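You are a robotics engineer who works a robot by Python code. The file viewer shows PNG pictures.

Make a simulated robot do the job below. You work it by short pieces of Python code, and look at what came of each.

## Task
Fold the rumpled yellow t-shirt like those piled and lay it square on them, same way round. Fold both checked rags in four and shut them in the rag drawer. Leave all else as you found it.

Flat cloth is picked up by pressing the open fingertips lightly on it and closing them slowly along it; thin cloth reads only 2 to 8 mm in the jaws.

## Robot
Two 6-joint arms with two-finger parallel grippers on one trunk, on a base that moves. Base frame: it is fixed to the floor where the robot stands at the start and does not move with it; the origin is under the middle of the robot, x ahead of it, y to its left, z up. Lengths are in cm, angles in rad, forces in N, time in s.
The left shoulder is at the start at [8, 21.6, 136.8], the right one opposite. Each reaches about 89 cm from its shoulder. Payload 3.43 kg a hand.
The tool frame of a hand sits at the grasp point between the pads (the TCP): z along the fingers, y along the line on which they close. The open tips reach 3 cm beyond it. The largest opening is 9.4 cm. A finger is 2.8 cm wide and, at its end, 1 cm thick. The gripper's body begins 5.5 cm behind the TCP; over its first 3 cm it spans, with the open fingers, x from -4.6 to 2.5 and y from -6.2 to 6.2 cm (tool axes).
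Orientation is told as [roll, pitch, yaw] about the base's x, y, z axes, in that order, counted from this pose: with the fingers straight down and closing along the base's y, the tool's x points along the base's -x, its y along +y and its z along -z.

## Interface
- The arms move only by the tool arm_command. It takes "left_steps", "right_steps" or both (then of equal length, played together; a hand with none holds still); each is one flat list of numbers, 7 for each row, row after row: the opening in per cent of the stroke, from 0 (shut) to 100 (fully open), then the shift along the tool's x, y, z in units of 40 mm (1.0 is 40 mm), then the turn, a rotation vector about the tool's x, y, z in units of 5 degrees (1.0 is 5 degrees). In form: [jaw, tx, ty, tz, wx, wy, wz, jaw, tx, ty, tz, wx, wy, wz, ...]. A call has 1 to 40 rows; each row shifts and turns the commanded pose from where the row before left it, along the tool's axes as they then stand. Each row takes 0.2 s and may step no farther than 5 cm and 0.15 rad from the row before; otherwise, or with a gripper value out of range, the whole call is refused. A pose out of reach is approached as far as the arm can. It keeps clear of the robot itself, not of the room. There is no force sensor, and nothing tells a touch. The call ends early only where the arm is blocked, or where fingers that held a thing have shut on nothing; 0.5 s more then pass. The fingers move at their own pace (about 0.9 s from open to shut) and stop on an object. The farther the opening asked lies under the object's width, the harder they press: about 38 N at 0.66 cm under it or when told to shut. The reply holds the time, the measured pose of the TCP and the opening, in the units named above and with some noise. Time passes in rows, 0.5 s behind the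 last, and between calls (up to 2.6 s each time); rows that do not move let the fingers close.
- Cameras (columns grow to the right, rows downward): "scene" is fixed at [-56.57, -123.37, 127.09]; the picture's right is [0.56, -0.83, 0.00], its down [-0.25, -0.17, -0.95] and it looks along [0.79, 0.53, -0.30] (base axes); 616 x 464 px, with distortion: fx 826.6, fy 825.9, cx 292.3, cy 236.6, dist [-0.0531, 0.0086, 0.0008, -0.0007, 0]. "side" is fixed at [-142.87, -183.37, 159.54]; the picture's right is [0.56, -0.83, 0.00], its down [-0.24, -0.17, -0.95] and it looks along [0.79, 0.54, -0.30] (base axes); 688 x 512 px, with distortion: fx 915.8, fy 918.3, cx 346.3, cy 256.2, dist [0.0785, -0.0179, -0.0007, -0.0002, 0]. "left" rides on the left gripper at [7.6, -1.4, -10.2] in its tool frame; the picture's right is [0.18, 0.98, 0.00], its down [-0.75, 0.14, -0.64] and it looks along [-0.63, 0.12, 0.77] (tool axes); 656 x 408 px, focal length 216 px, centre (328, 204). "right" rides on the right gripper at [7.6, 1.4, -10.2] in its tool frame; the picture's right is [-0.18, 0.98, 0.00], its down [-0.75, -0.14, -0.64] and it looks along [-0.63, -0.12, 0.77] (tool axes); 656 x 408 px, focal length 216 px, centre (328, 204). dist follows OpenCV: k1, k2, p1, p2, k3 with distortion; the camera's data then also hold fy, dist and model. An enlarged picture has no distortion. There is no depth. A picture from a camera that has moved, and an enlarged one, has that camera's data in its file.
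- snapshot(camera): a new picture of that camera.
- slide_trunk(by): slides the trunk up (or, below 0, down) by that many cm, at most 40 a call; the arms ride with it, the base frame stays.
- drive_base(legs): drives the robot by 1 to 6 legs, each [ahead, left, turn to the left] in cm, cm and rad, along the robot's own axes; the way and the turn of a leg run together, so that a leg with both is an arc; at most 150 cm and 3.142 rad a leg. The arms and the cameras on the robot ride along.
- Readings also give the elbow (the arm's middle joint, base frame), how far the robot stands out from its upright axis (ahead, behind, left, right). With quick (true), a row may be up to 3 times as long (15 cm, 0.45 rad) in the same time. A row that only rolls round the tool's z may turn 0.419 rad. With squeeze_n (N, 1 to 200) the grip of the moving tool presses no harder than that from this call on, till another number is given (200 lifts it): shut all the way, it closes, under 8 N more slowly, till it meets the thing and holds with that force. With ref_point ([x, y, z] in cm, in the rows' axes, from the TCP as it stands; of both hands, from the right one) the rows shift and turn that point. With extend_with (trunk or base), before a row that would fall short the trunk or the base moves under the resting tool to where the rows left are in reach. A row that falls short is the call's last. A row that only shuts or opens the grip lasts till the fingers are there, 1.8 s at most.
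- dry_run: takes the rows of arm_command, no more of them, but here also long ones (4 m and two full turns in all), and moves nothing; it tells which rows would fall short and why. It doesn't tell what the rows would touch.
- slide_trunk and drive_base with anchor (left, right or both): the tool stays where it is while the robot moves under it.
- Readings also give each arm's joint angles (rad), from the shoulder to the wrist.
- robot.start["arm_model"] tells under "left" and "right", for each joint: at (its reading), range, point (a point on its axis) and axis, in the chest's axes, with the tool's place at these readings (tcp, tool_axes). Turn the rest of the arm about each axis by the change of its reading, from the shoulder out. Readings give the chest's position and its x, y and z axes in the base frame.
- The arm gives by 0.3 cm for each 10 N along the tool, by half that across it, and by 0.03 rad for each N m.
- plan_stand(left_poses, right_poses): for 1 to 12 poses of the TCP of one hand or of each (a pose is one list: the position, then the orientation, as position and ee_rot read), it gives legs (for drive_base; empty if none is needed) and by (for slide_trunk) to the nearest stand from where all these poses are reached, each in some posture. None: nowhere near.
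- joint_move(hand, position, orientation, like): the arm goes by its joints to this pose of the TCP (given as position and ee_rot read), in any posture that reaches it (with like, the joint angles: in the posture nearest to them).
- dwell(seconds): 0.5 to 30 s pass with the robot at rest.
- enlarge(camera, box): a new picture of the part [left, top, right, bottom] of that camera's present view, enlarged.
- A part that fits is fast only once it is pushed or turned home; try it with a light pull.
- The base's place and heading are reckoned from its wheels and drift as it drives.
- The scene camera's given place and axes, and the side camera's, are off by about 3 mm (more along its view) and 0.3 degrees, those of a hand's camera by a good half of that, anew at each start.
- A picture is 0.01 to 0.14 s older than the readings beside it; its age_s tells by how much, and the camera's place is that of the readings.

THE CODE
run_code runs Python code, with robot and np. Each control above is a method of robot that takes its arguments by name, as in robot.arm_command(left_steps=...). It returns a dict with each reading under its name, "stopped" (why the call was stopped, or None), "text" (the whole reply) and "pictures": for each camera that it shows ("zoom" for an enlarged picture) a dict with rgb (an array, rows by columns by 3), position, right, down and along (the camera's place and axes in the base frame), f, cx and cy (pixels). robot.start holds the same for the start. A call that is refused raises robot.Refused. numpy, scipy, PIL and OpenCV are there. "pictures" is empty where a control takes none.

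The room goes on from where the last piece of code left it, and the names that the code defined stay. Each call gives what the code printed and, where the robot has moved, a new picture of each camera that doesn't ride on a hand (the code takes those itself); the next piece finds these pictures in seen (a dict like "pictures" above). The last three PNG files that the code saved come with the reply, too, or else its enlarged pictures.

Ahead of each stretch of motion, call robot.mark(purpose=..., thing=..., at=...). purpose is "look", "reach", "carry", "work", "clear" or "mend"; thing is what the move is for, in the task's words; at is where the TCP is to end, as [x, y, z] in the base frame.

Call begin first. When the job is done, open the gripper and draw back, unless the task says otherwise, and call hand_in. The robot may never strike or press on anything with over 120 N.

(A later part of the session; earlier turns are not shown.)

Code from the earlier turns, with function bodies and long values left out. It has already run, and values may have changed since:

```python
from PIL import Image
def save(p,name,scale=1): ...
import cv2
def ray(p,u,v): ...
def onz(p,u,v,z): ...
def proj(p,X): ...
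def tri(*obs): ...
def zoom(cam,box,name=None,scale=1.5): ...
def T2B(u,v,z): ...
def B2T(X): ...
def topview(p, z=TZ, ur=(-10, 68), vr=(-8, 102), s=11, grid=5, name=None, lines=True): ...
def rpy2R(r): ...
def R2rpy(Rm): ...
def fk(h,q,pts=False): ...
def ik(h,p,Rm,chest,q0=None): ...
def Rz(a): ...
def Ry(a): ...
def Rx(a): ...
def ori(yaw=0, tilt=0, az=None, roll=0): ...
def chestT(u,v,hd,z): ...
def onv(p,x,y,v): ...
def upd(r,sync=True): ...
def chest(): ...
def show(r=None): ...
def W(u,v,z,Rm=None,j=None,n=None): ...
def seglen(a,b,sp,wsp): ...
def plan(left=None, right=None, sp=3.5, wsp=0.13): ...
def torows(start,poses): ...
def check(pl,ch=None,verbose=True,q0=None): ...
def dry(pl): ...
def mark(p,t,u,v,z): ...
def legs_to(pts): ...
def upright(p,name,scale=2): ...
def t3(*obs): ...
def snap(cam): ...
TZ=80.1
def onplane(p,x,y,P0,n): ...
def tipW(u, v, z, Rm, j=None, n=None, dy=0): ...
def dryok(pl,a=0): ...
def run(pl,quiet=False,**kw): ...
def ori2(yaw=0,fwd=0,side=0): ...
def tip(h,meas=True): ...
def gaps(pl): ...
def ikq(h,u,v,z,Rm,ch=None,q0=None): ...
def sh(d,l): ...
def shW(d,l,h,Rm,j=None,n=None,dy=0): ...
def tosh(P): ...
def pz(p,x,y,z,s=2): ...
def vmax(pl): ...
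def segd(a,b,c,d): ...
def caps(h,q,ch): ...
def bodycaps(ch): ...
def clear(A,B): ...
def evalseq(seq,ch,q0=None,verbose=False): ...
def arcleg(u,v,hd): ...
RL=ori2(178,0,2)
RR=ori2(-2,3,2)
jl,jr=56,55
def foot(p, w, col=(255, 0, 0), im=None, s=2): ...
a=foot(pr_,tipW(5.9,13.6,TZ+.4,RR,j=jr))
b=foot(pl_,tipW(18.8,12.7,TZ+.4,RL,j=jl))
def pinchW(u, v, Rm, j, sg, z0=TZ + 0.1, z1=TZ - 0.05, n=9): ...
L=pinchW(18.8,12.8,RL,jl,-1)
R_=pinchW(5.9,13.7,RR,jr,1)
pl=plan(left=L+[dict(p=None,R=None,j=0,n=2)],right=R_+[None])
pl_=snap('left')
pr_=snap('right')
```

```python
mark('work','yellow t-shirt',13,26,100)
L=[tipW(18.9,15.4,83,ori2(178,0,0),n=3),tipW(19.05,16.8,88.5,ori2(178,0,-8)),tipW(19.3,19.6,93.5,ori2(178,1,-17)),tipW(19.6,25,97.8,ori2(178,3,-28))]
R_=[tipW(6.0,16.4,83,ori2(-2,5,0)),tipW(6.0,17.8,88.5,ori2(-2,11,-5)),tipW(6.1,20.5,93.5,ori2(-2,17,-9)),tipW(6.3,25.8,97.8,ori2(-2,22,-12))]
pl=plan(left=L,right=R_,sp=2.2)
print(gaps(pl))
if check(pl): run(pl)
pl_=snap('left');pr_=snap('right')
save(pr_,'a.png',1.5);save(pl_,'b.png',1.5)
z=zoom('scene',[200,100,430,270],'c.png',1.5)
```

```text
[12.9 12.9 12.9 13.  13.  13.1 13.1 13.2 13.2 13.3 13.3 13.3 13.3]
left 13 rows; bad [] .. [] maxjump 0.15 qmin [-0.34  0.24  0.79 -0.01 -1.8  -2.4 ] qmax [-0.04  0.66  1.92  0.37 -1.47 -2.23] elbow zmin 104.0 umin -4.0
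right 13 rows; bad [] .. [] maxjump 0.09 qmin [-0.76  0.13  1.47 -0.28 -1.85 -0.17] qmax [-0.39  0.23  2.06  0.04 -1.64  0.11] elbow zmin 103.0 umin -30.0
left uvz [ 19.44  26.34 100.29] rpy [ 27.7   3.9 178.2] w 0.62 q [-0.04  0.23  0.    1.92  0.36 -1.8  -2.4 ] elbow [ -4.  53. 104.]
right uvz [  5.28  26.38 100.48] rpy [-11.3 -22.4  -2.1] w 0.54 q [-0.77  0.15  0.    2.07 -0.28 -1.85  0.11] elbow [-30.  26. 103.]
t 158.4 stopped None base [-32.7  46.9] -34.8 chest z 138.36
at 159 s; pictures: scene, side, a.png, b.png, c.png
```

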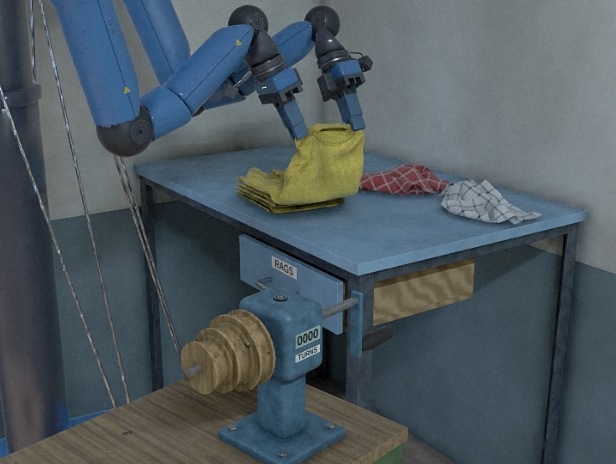

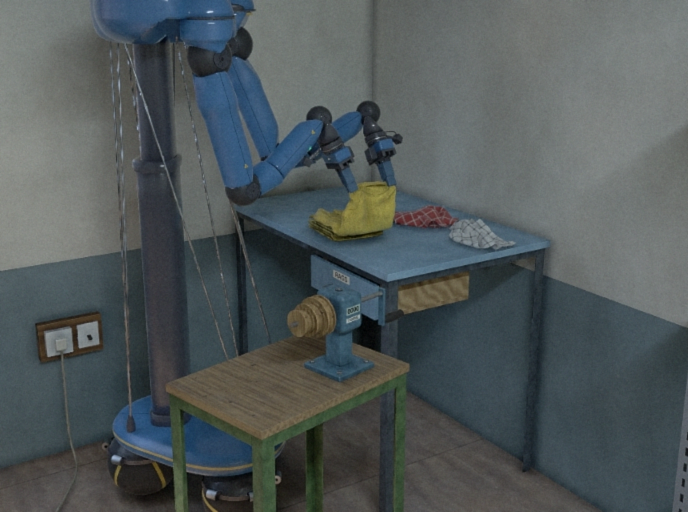

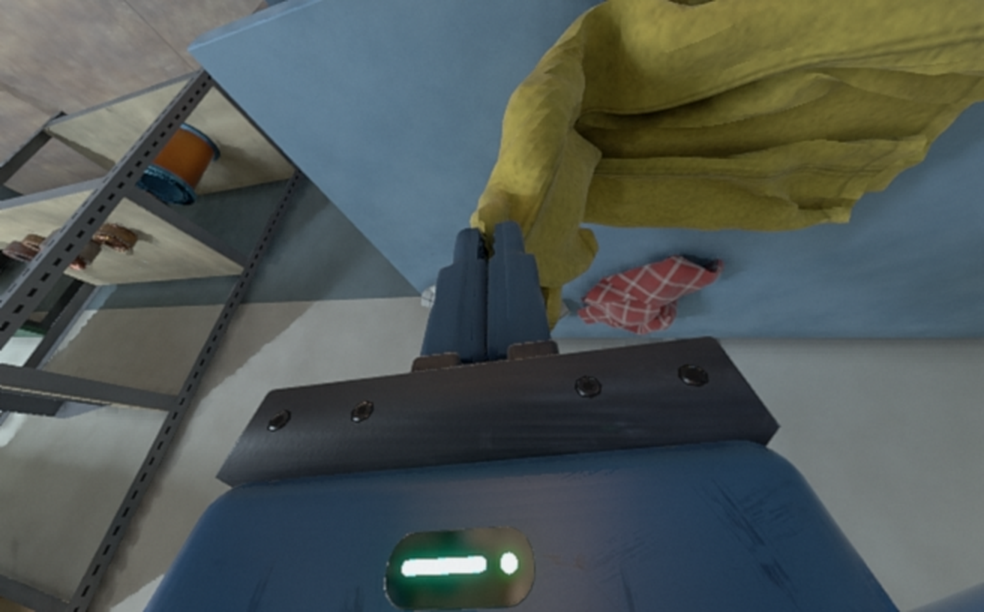

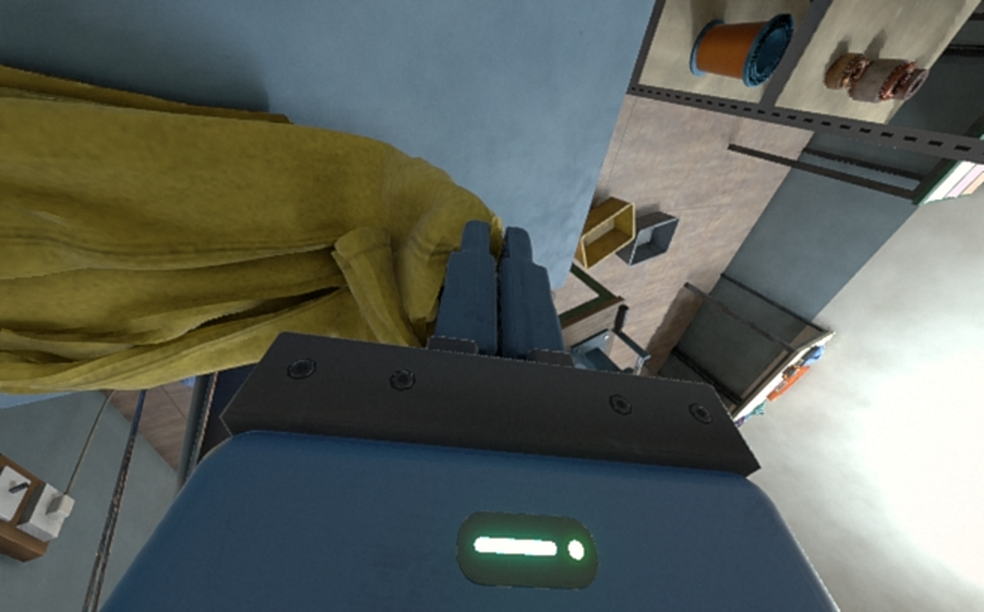

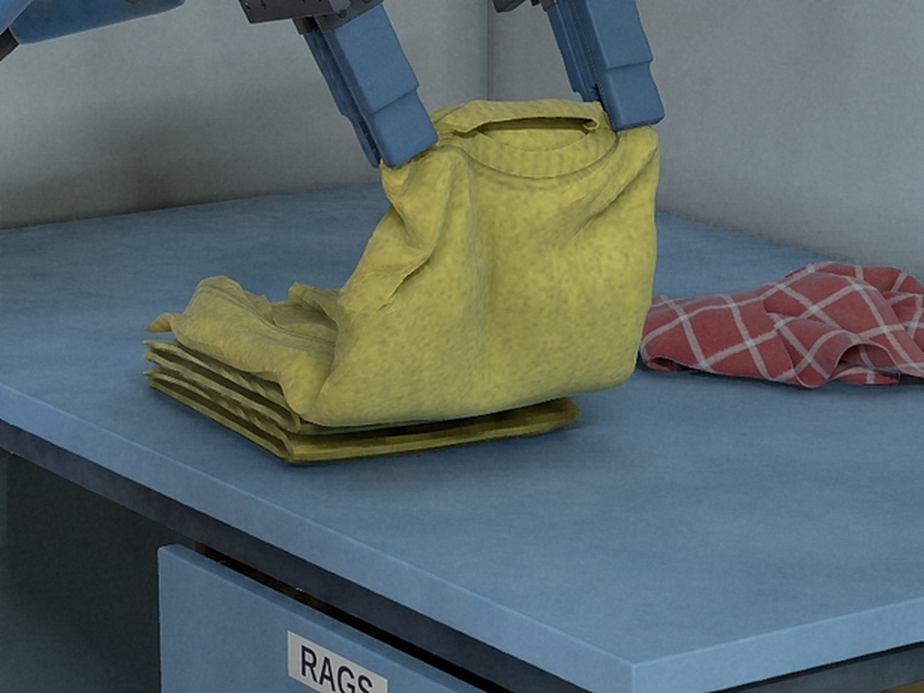

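```python
for (bu,bv,hd) in ((-32.2,59,-34.8),(-33,59,-34.8),(-33,61,-34.8),(-35,59,-34.8)):
    ch=chestT(bu,bv+.25,hd,138.36);dv=bv-46.9;du=bu+32.7
    seq=[dict(left=tipW(19.6+du,25+dv,97.8,ori2(178,3,-28)),right=tipW(6.3+du,25.8+dv,97.8,ori2(-2,22,-12))),
     dict(left=tipW(20.4,42.8,94.2,ori2(178,1,-36)),right=tipW(6.9,43.6,94.2,ori2(-2,18,-19))),
     dict(left=tipW(20.6,47.4,87.5,ori2(178,0,-42)),right=tipW(7.1,48.2,87.5,ori2(-2,12,-25))),
     dict(left=tipW(20.6,51.4,88.5,ori2(178,0,-42)),right=tipW(7.1,52.2,88.5,ori2(-2,12,-25))),
     ]
    print(bu,bv,evalseq(seq,ch,verbose=True))
```

```text
left [-0.04  0.23  1.93  0.36 -1.8  -2.4 ] 0.0 body 6.1   right [-0.77  0.15  2.07 -0.28 -1.85  0.11] 0.0 body -1.9 arms 5.3
   left [ 0.17  0.09  1.94  0.56 -1.69 -2.58] 0.0 body 5.3   right [-0.97  0.2   1.86 -0.44 -1.86  0.28] 0.0 body -4.1 arms 4.5
   left [ 0.34 -0.01  1.79  0.7  -1.55 -2.84] 0.0 body 5.1   right [-1.09  0.29  1.51 -0.49 -1.8   0.45] 0.0 body -3.6 arms 2.3
   left [ 0.45 -0.03  1.84  0.72 -1.65 -2.9 ] 0.0 body 5.3   right [-1.16  0.35  1.45 -0.5  -1.84  0.51] 0.0 body -2.0 arms 0.9
-32.2 59 (0.0, np.float64(0.9), np.float64(-4.1))
   left [-0.04  0.23  1.93  0.36 -1.8  -2.4 ] 0.0 body 6.1   right [-0.77  0.15  2.07 -0.28 -1.85  0.11] 0.0 body -1.9 arms 5.3
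   left [ 0.17  0.1   1.92  0.56 -1.69 -2.59] 0.0 body 5.6   right [-0.96  0.22  1.84 -0.44 -1.85  0.27] 0.0 body -4.0 arms 4.4
   left [ 0.35  0.01  1.76  0.7  -1.55 -2.85] 0.0 body 5.3   right [-1.08  0.31  1.48 -0.49 -1.79  0.44] 0.0 body -3.0 arms 2.2
   left [ 0.46 -0.01  1.82  0.73 -1.65 -2.91] 0.0 body 5.5   right [-1.15  0.37  1.42 -0.49 -1.82  0.51] 0.0 body -1.4 arms 0.9
-33 59 (0.0, np.float64(0.9), np.float64(-4.0))
   left [-0.04  0.23  1.93  0.36 -1.8  -2.4 ] 0.0 body 6.1   right [-0.77  0.15  2.07 -0.28 -1.85  0.11] 0.0 body -1.9 arms 5.3
   left [ 0.13  0.13  1.89  0.54 -1.66 -2.55] 0.0 body 5.6   right [-0.91  0.2   1.86 -0.43 -1.84  0.23] 0.0 body -3.5 arms 5.0
   left [ 0.29  0.03  1.75  0.69 -1.52 -2.81] 0.0 body 5.3   right [-1.04  0.29  1.51 -0.49 -1.78  0.4 ] 0.0 body -3.4 arms 2.9
   left [ 0.4   0.    1.81  0.71 -1.61 -2.87] 0.0 body 5.4   right [-1.12  0.34  1.46 -0.5  -1.82  0.47] 0.0 body -2.2 arms 1.7
-33 61 (0.0, np.float64(1.7), np.float64(-3.5))
   left [-0.04  0.23  1.93  0.36 -1.8  -2.4 ] 0.0 body 6.1   right [-0.77  0.15  2.07 -0.28 -1.85  0.11] 0.0 body -1.9 arms 5.3
   left [ 0.2   0.15  1.86  0.57 -1.69 -2.61] 0.0 body 6.6   right [-0.94  0.27  1.77 -0.43 -1.83  0.27] 0.0 body -3.1 arms 4.1
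   left [ 0.36  0.06  1.7   0.71 -1.55 -2.86] 0.0 body 6.1   right [-1.06  0.37  1.4  -0.49 -1.76  0.44] 0.0 body -1.2 arms 2.0
   left [ 0.46  0.05  1.75  0.73 -1.65 -2.92] 0.0 body 6.3   right [-1.13  0.42  1.34 -0.49 -1.79  0.5 ] 0.0 body 0.3 arms 0.7
-35 59 (0.0, np.float64(0.7), np.float64(-3.1))
at 159 s; pictures: none, as the robot has not moved
```

```python
mark('work','yellow t-shirt',13.8,47,91)
r=robot.drive_base(legs=[arcleg(-32.8,61,-34.8)]);upd(r);show()
print(tip('left'),tip('right'))
L=[tipW(20.3,43.2,94.0,ori2(178,1,-36)),tipW(20.5,46.0,90,ori2(178,0,-40))]
R_=[tipW(6.9,44.0,94.0,ori2(-2,18,-19)),tipW(7.1,46.8,90,ori2(-2,14,-23))]
pl=plan(left=L,right=R_,sp=1.8)
print(gaps(pl))
if check(pl): run(pl)
pl_=snap('left');pr_=snap('right')
save(pr_,'a.png',2);save(pl_,'b.png',2)
z=zoom('scene',[210,130,370,240],'c.png',1.5)
```

```text
left uvz [ 19.42  40.59 100.37] rpy [ 27.8   3.9 178.4] w 0.62 q [-0.04  0.23  0.    1.93  0.36 -1.8  -2.4 ] elbow [ -4.  67. 104.]
right uvz [  5.31  40.65 100.46] rpy [-11.3 -22.4  -1.8] w 0.54 q [-0.77  0.15  0.    2.07 -0.28 -1.85  0.11] elbow [-30.  40. 103.]
t 161.5 stopped None base [-32.4  61.1] -34.3 chest z 138.35
[19.55634726 39.19017322 97.72210889] [ 6.41397476 40.02794986 97.74006097]
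[13.2 13.3 13.4 13.4 13.4 13.4 13.4]
left 7 rows; bad [] .. [] maxjump 0.05 qmin [-0.    0.05  1.82  0.41 -1.76 -2.71] qmax [ 0.23  0.2   1.93  0.64 -1.57 -2.43] elbow zmin 102.0 umin -9.0
right 7 rows; bad [] .. [] maxjump 0.07 qmin [-1.    0.15  1.66 -0.48 -1.85  0.14] qmax [-0.81  0.25  2.02 -0.32 -1.81  0.35] elbow zmin 103.0 umin -29.0
DRY: right hand would fall short: row 7 (row 7: the arm would meet the robot's body; short by 0.5 cm and 0.017 rad; no clear posture reaches the last pose from here; it does with the base 0.0 cm ahead and 10.0 to the left; it does with the tool turned by [0.227, -0.105, 0.07] rad about the base axes; with extend_with the robot looks for a place from which the rows are in reach)
not run from row 0
at 162 s; pictures: scene, side, a.png, b.png, c.png
```

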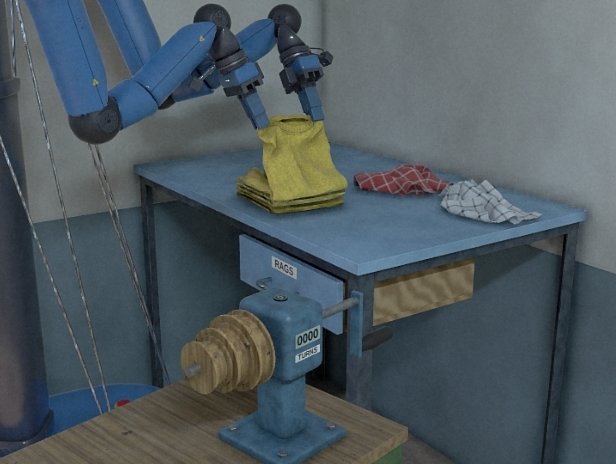

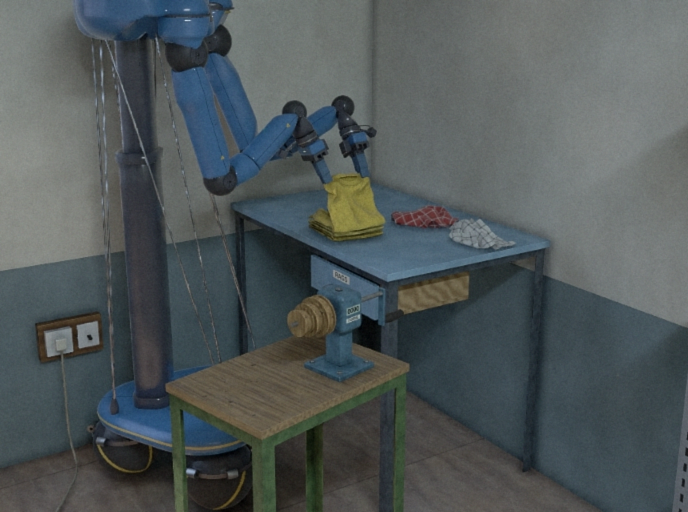

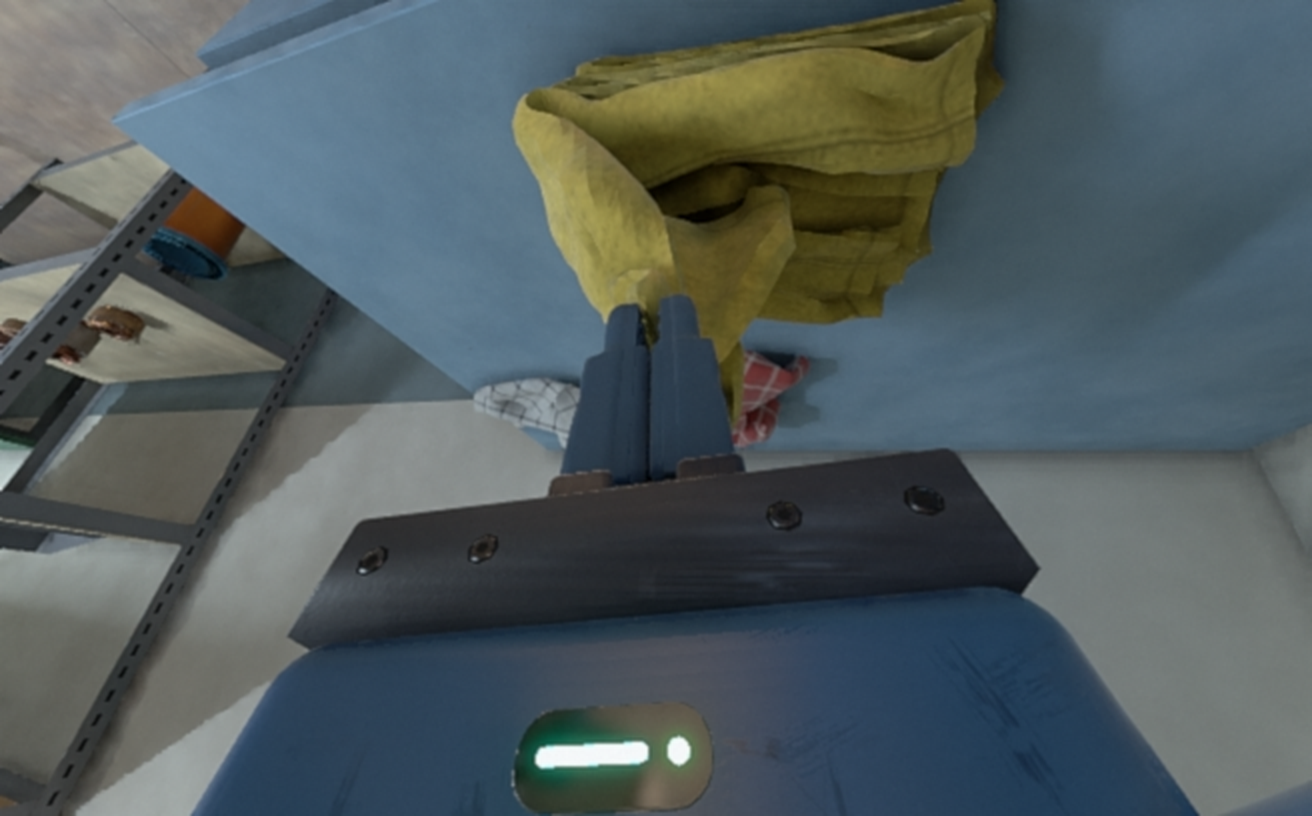

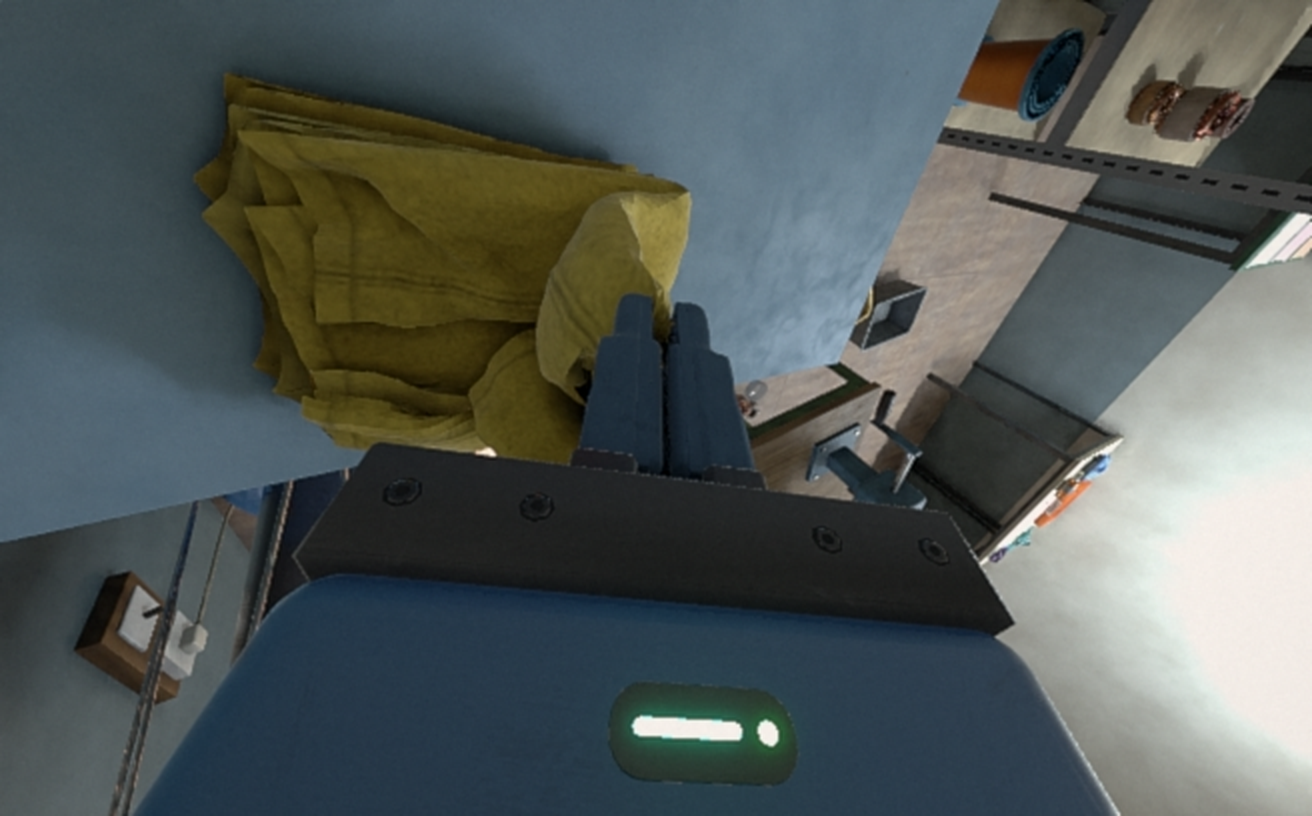

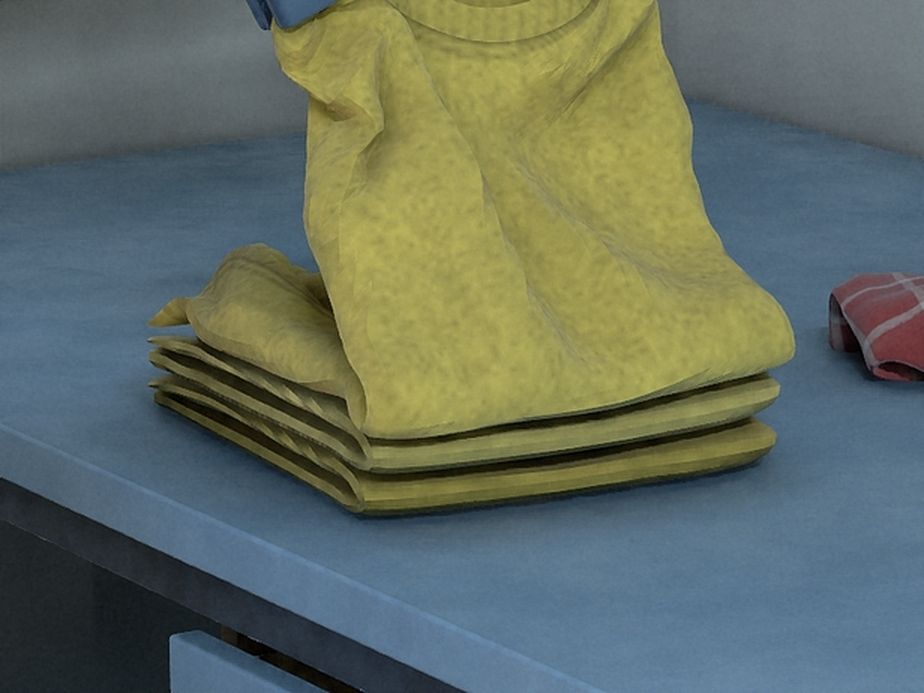

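```python
import io,contextlib
def trial(L,R_,sp=1.8):
    pl=plan(left=L,right=R_,sp=sp)
    f=io.StringIO()
    with contextlib.redirect_stdout(f): ok=dryok(pl,0)
    return ok,f.getvalue()[:110]
L=[tipW(20.3,43.2,94.0,ori2(178,1,-36)),tipW(20.5,46.0,90,ori2(178,0,-38)),tipW(20.6,47.4,87.5,ori2(178,0,-38)),tipW(20.6,51.4,88.5,ori2(178,0,-38))]
for fw,sd in ((14,-12),(8,-20),(4,-25),(0,-25),(6,-14),(2,-18)):
    R_=[tipW(6.9,44.0,94.0,ori2(-2,(22+fw)/2,(sd-12)/2)),tipW(7.1,46.8,90,ori2(-2,fw,sd)),tipW(7.1,48.2,87.5,ori2(-2,fw,sd)),tipW(7.1,52.2,88.5,ori2(-2,fw,sd))]
    print(fw,sd,trial(L,R_),evalseq([dict(left=a,right=b) for a,b in zip(L,R_)],chest()))
```

```text
14 -12 (False, "DRY: right hand would fall short: row 12 (row 12: the arm would meet the robot's body; short by 1.4 cm and 0.0") (0.0, np.float64(4.0), np.float64(-4.3))
8 -20 (False, "DRY: right hand would fall short: row 10, 11, 12 (row 10: the arm would meet the robot's body; short by 1.0 cm") (0.0, np.float64(2.2), np.float64(-3.0))
4 -25 (False, "DRY: right hand would fall short: row 8, 9, 10, 11, 12 (row 8: the arm would meet the robot's body; short by 0") (0.0, np.float64(0.2), np.float64(-3.0))
0 -25 (False, "DRY: right hand would fall short: row 9, 10, 11, 12 (row 9: the arm would meet the robot's body; short by 0.6 ") (0.0, np.float64(-0.3), np.float64(-2.6))
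6 -14 (False, "DRY: right hand would fall short: row 12 (row 12: the arm would meet the robot's body; short by 1.1 cm and 0.0") (0.0, np.float64(3.5), np.float64(-2.7))
2 -18 (False, "DRY: right hand would fall short: row 11, 12 (row 11: the arm would meet the robot's body; short by 0.7 cm and") (0.0, np.float64(2.3), np.float64(-2.6))
at 162 s; pictures: scene, side
```

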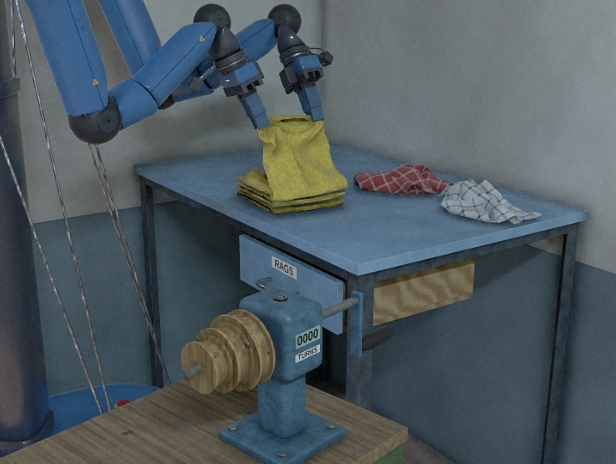

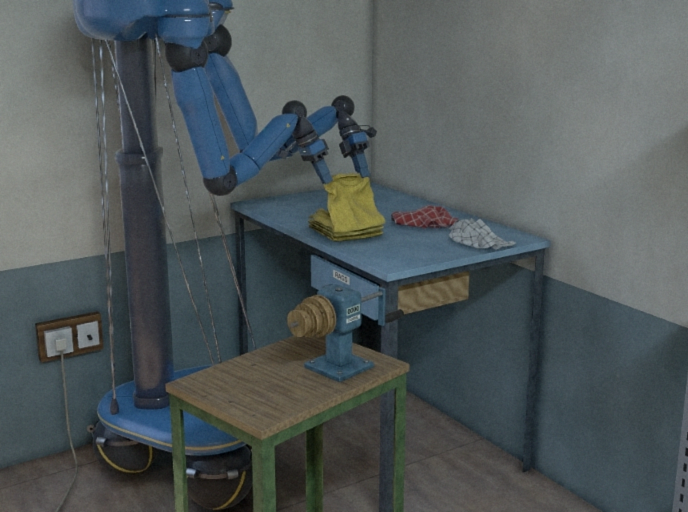

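```python
print([np.round(j['range'],2) for j in robot.start['arm_model']['left']['joints']] if 'joints' in robot.start['arm_model']['left'] else robot.start['arm_model']['left'].keys())
for (bu,bv,hd) in ((-32.4,61.1,-34.3),(-32.4,61,-22),(-33.5,60,-18),(-34,59,-12)):
    ch=chestT(bu,bv,hd,138.36)
    seq=[dict(left=tipW(19.56,39.2,97.8,ori2(178,3,-28)),right=tipW(6.4,40,97.8,ori2(-2,22,-12))),
     dict(left=tipW(20.4,43.2,94.2,ori2(178,1,-33)),right=tipW(6.9,44,94.2,ori2(-2,18,-19))),
     dict(left=tipW(20.6,47.4,87.5,ori2(178,0,-36)),right=tipW(7.1,48.2,87.5,ori2(-2,14,-25))),
     dict(left=tipW(20.6,52.4,88.5,ori2(178,0,-36)),right=tipW(7.1,53.2,88.5,ori2(-2,14,-25))),
     ]
    print(bu,bv,hd,evalseq(seq,ch,verbose=True))
```

```text
dict_keys(['at', 'range', 'point', 'axis', 'slides', 'tcp', 'tool_axes'])
   left [-0.05  0.23  1.93  0.36 -1.8  -2.4 ] 0.0 body 5.9   right [-0.77  0.14  2.08 -0.28 -1.86  0.12] 0.0 body -1.9 arms 5.3
   left [ 0.1   0.13  1.91  0.49 -1.7  -2.53] 0.0 body 5.4   right [-0.92  0.19  1.88 -0.43 -1.85  0.25] 0.0 body -3.6 arms 4.4
   left [ 0.23  0.04  1.78  0.58 -1.56 -2.74] 0.0 body 5.1   right [-1.05  0.25  1.56 -0.51 -1.77  0.43] 0.0 body -4.5 arms 1.9
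   left [ 0.36 -0.    1.86  0.61 -1.67 -2.82] 0.0 body 5.3   right [-1.15  0.32  1.49 -0.51 -1.81  0.51] 0.0 body -2.9 arms 0.2
-32.4 61.1 -34.3 (0.0, np.float64(0.2), np.float64(-4.5))
   left [-0.28  0.35  1.76  0.35 -1.74 -2.4 ] 0.0 body 6.1   right [-0.6   0.02  2.22 -0.3  -1.9   0.15] 0.0 body -0.3 arms 5.7
   left [-0.15  0.25  1.75  0.48 -1.65 -2.52] 0.0 body 5.3   right [-0.77  0.08  2.02 -0.45 -1.9   0.29] 0.0 body -2.1 arms 5.1
   left [-0.04  0.16  1.64  0.57 -1.51 -2.71] 0.0 body 4.7   right [-0.91  0.14  1.7  -0.51 -1.83  0.47] 0.0 body -3.5 arms 2.5
   left [ 0.08  0.11  1.72  0.6  -1.61 -2.78] 0.0 body 5.0   right [-1.01  0.22  1.63 -0.52 -1.89  0.55] 0.0 body -4.5 arms 1.1
-32.4 61 -22 (0.0, np.float64(1.1), np.float64(-4.5))
   left [-0.32  0.39  1.68  0.36 -1.72 -2.43] 0.0 body 6.9   right [-0.57  0.01  2.23 -0.32 -1.91  0.17] 0.0 body 0.1 arms 5.5
   left [-0.2   0.3   1.67  0.49 -1.64 -2.55] 0.0 body 6.0   right [-0.74  0.08  2.02 -0.46 -1.92  0.31] 0.0 body -1.7 arms 5.0
   left [-0.09  0.22  1.56  0.57 -1.51 -2.74] 0.0 body 5.3   right [-0.86  0.15  1.7  -0.52 -1.85  0.49] 0.0 body -3.0 arms 2.1
   left [ 0.03  0.17  1.65  0.6  -1.61 -2.8 ] 0.0 body 5.5   right [-0.96  0.23  1.63 -0.52 -1.9   0.58] 0.0 body -3.9 arms 0.7
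-33.5 60 -18 (0.0, np.float64(0.7), np.float64(-3.9))
   left [-0.4   0.45  1.59  0.37 -1.7  -2.47] 0.0 body 7.5   right [-0.5  -0.03  2.28 -0.33 -1.92  0.2 ] 0.0 body 0.7 arms 5.4
   left [-0.28  0.37  1.57  0.49 -1.62 -2.58] 0.0 body 6.6   right [-0.67  0.04  2.07 -0.47 -1.94  0.34] 0.0 body -1.0 arms 4.9
   left [-0.18  0.29  1.46  0.58 -1.49 -2.76] 0.0 body 5.8   right [-0.8   0.11  1.74 -0.52 -1.87  0.53] 0.0 body -2.4 arms 1.8
   left [-0.07  0.24  1.55  0.6  -1.59 -2.82] 0.0 body 6.0   right [-0.9   0.2   1.66 -0.52 -1.93  0.61] 0.0 body -3.3 arms 0.5
-34 59 -12 (0.0, np.float64(0.5), np.float64(-3.3))
at 162 s; pictures: none, as the robot has not moved
```

```python
r=robot.drive_base(legs=[arcleg(-33.6,61.5,-20)],anchor='both');upd(r);show()
print(tip('left'),tip('right'))
L=[tipW(20.3,43.2,94.0,ori2(178,1,-32)),tipW(20.5,46.2,90,ori2(178,0,-34)),tipW(20.6,47.4,87.5,ori2(178,0,-34)),tipW(20.6,52.4,88.5,ori2(178,0,-34))]
R_=[tipW(6.9,44.0,94.0,ori2(-2,18,-17)),tipW(7.1,47,90,ori2(-2,14,-21)),tipW(7.1,48.2,87.5,ori2(-2,13,-22)),tipW(7.1,53.2,88.5,ori2(-2,13,-22))]
ok=trial(L,R_);print(ok)
if ok[0]:
    pl=plan(left=L[:2],right=R_[:2],sp=1.8)
    if check(pl): run(pl)
pl_=snap('left');pr_=snap('right')
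save(pr_,'a.png',2);save(pl_,'b.png',2)
z=zoom('scene',[210,130,370,240],'c.png',1.5)
```

```text
left uvz [ 19.54  40.6  100.32] rpy [ 27.8   4.2 178.5] w 0.62 q [-0.3   0.4   0.    1.67  0.35 -1.71 -2.42] elbow [ -5.  68. 106.]
right uvz [  5.48  40.64 100.45] rpy [-11.3 -22.4  -1.7] w 0.54 q [-0.55  0.04  0.    2.2  -0.29 -1.89  0.13] elbow [-29.  40. 102.]
t 164.6 stopped None base [-34.1  61.2] -20.1 chest z 138.35
[19.69862404 39.19809977 97.67304366] [ 6.58114698 40.02271623 97.73006097]
(True, '')
left 7 rows; bad [] .. [] maxjump 0.04 qmin [-0.28  0.25  1.61  0.38 -1.69 -2.64] qmax [-0.11  0.38  1.67  0.52 -1.56 -2.44] elbow zmin 104.0 umin -8.0
right 7 rows; bad [] .. [] maxjump 0.07 qmin [-0.8   0.05  1.82 -0.45 -1.88  0.16] qmax [-0.59  0.13  2.16 -0.33 -1.86  0.37] elbow zmin 102.0 umin -29.0
left uvz [20.45 47.92 92.56] rpy [ 33.9   1.1 178.5] w 0.62 q [-0.11  0.25  0.    1.61  0.52 -1.57 -2.64] elbow [ -8.  73. 104.]
right uvz [ 6.38 48.06 92.75] rpy [-20.3 -14.9  -1.7] w 0.52 q [-0.8   0.13  0.    1.82 -0.45 -1.86  0.37] elbow [-26.  42. 103.]
t 167.4 stopped None base [-34.1  61.2] -20.1 chest z 138.35
at 169 s; pictures: scene, side, a.png, b.png, c.png
```

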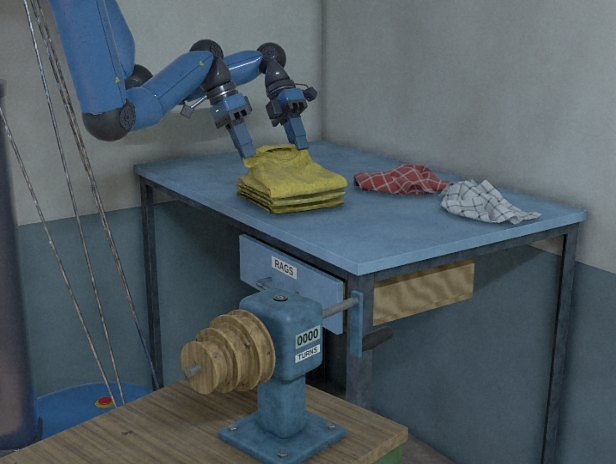

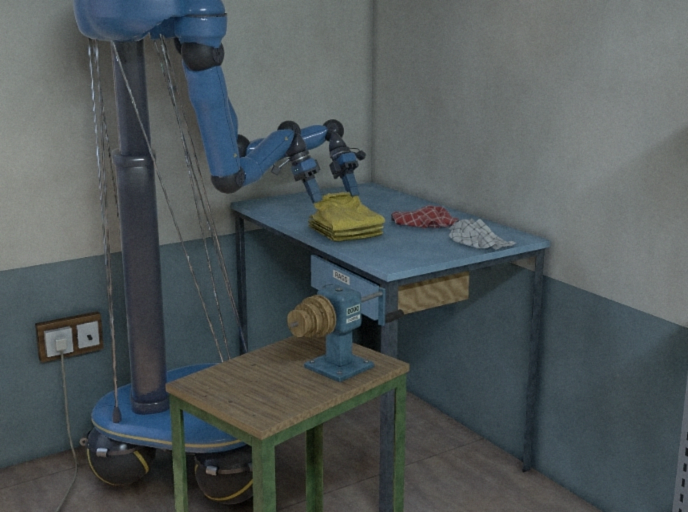

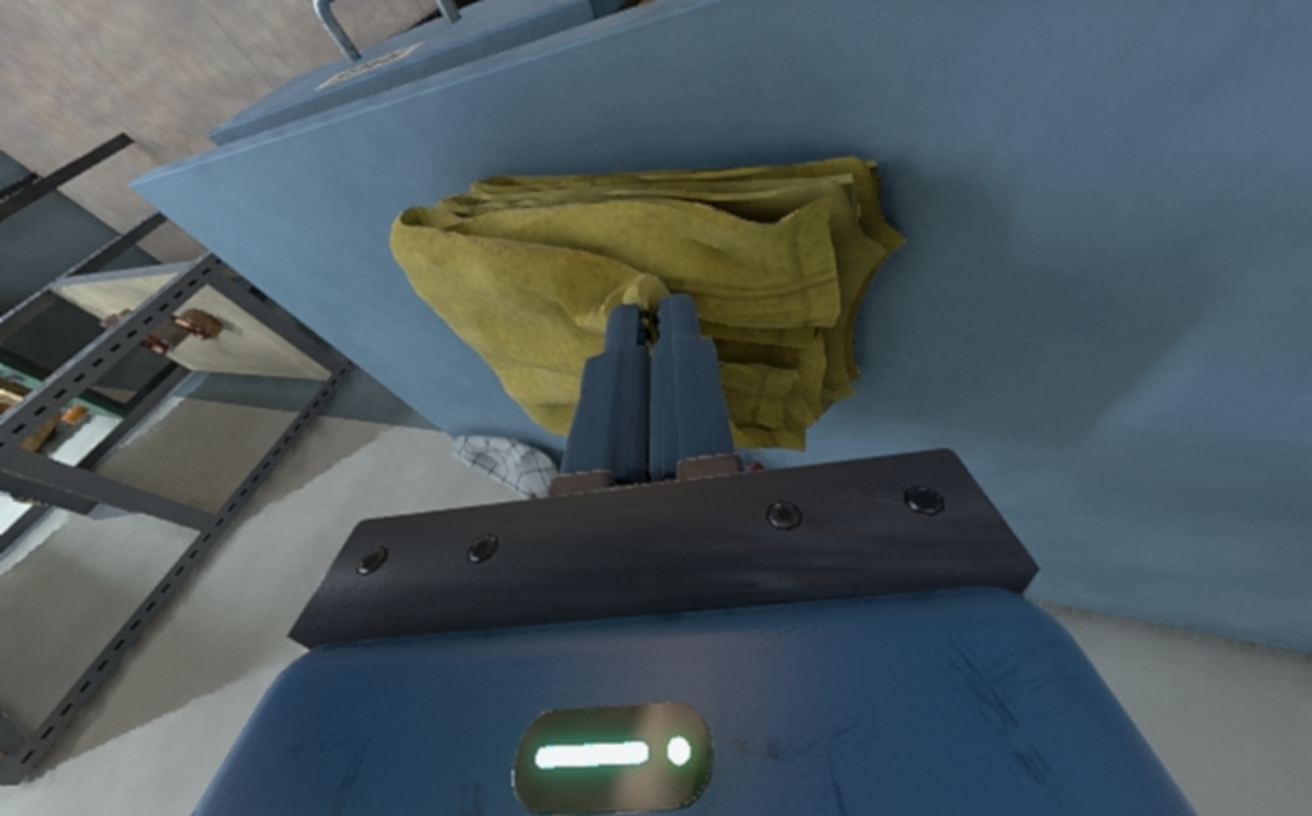

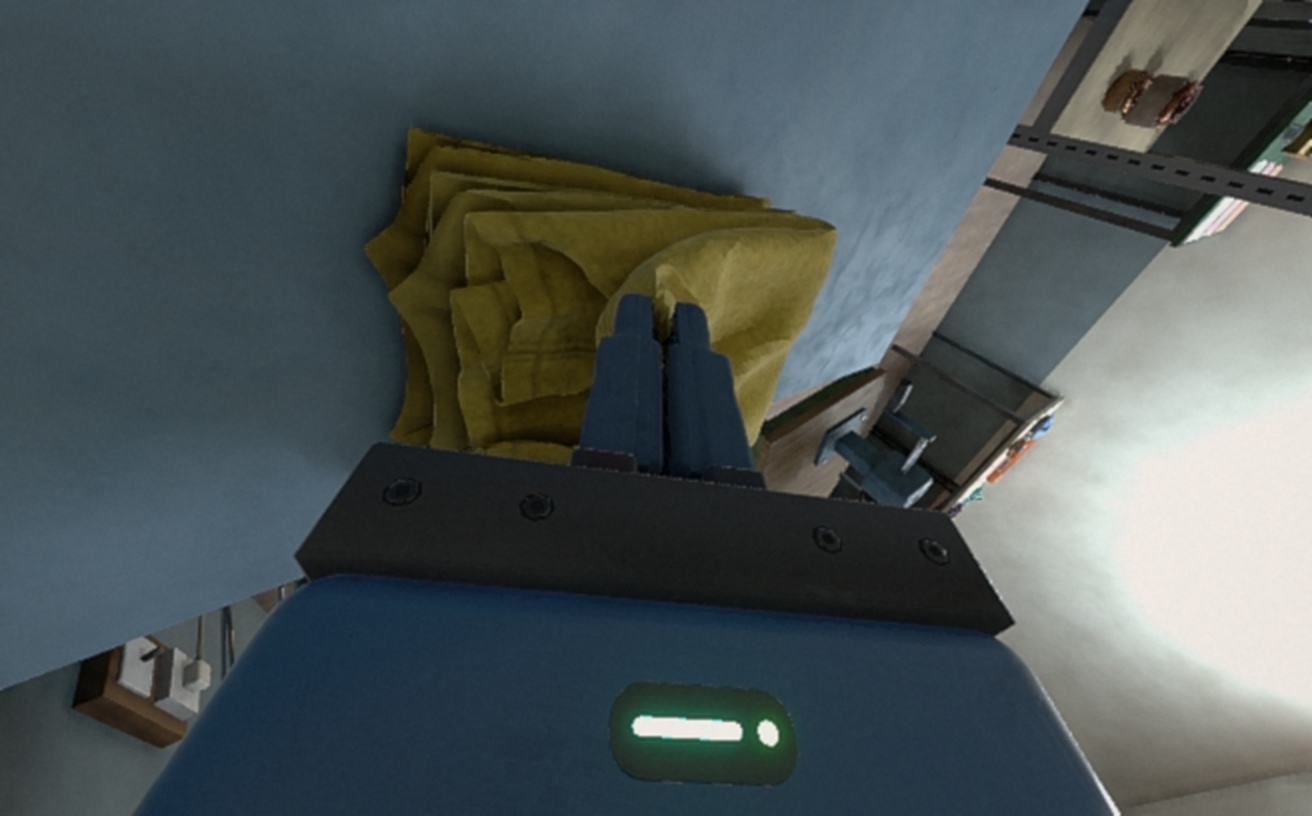

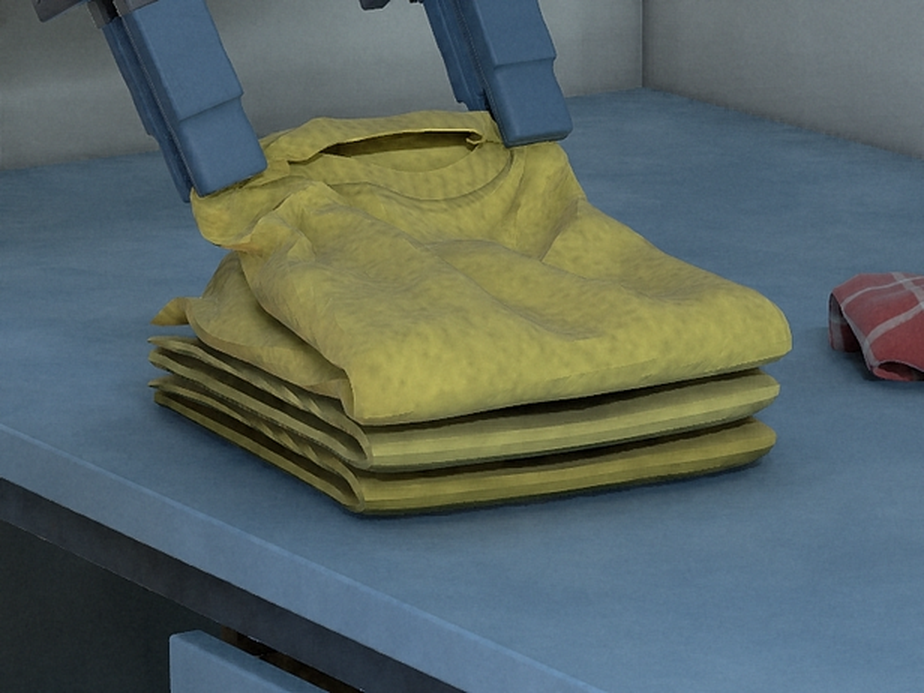

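```python
def tz(*obs):
    X,e=tri(*[(p,x/s,y/s) for p,x,y,s in obs]);return B2T(X).round(2),np.round(e,2)
print('near fold top',tz((pr_,392,228,2),(z,356,412,1.5)))
print('far fold top',tz((pl_,836,232,2),(z,790,335,1.5)))
print('pile2 near',tz((pr_,436,203,2),(z,369,455,1.5)),'pile1 near',tz((pr_,472,184,2),(z,360,495,1.5)))
print('pile2 far',tz((pl_,797,213,2),(z,779,388,1.5)),'pile1 far',tz((pl_,768,201,2),(z,775,437,1.5)))
print('near hem corner',pz(pr_,830,197,84.3),'pile shoulder',pz(pr_,852,175,82.8),'far hem',pz(pl_,467,213,84.2),'pile far sh',pz(pl_,431,172,82.3))
```

```text
near fold top (array([ 3.81, 32.48, 85.02]), array([0.87, 0.87]))
far fold top (array([21.22, 30.59, 85.29]), array([0.21, 0.21]))
pile2 near (array([ 4.47, 33.2 , 82.83]), array([0.44, 0.44])) pile1 near (array([ 4.73, 34.26, 81.01]), array([0.39, 0.39]))
pile2 far (array([21.56, 31.65, 82.98]), array([0.2, 0.2])) pile1 far (array([21.68, 32.07, 80.94]), array([0.14, 0.14]))
near hem corner [ 6.2 52.2 84.3] pile shoulder [ 6.3 52.8 82.8] far hem [22.7 50.8 84.2] pile far sh [23.5 51.3 82.3]
at 169 s; pictures: none, as the robot has not moved
```

```python
mark('work','yellow t-shirt',14,49,90)
RL=ori2(178,0,-34);RR=ori2(-2,13,-22)
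L=[tipW(20.8,48.2,87.5,RL,n=4)];R_=[tipW(7.2,48.9,87.6,RR)]
pl=plan(left=L,right=R_,sp=1.5)
if check(pl): run(pl,quiet=True)
mark('clear','yellow t-shirt',14,53,97)
L=[tipW(20.85,49.1,87.5,RL,j=24,n=4),tipW(20.9,50.6,87.6,RL,j=26,n=3),tipW(21,52.2,89.5,RL,j=30,n=2),tipW(22.5,54,95,ori2(182,2,-24),j=40)]
R_=[tipW(7.25,49.8,87.6,RR,j=24),tipW(7.3,51.3,87.7,RR,j=26),tipW(7.3,52.6,89.6,RR,j=30),tipW(7.5,51,96,ori2(-2,16,-10),j=40)]
pl=plan(left=L,right=R_,sp=2.5)
if check(pl): run(pl)
pl_=snap('left');pr_=snap('right')
save(pr_,'a.png',2);save(pl_,'b.png',2)
z=zoom('scene',[210,130,370,240],'c.png',1.5)
```

```text
left 4 rows; bad [] .. [] maxjump 0.02 qmin [-0.1   0.22  1.56  0.53 -1.55 -2.71] qmax [-0.07  0.24  1.6   0.54 -1.52 -2.66] elbow zmin 104.0 umin -8.0
right 4 rows; bad [] .. [] maxjump 0.03 qmin [-0.84  0.14  1.71 -0.46 -1.85  0.39] qmax [-0.81  0.16  1.79 -0.46 -1.83  0.44] elbow zmin 103.0 umin -26.0
left 12 rows; bad [] .. [] maxjump 0.08 qmin [-0.06  0.2   1.56  0.39 -1.85 -2.75] qmax [ 0.02  0.29  1.78  0.56 -1.53 -2.6 ] elbow zmin 104.0 umin -9.0
right 12 rows; bad [] .. [] maxjump 0.11 qmin [-0.92  0.16  1.66 -0.47 -1.97  0.36] qmax [-0.79  0.22  1.98 -0.3  -1.83  0.49] elbow zmin 103.0 umin -25.0
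left uvz [22.4  55.2  97.88] rpy [  23.9    1.1 -178. ] w 3.8 q [-0.01  0.29  0.    1.78  0.39 -1.86 -2.59] elbow [ -6.  74. 105.]
right uvz [ 6.66 51.5  98.91] rpy [ -9.2 -16.3  -2.1] w 3.78 q [-0.79  0.18  0.    1.99 -0.3  -1.98  0.36] elbow [-25.  43. 103.]
t 173.6 stopped None base [-34.1  61.2] -20.1 chest z 138.34
at 174 s; pictures: scene, side, a.png, b.png, c.png
```

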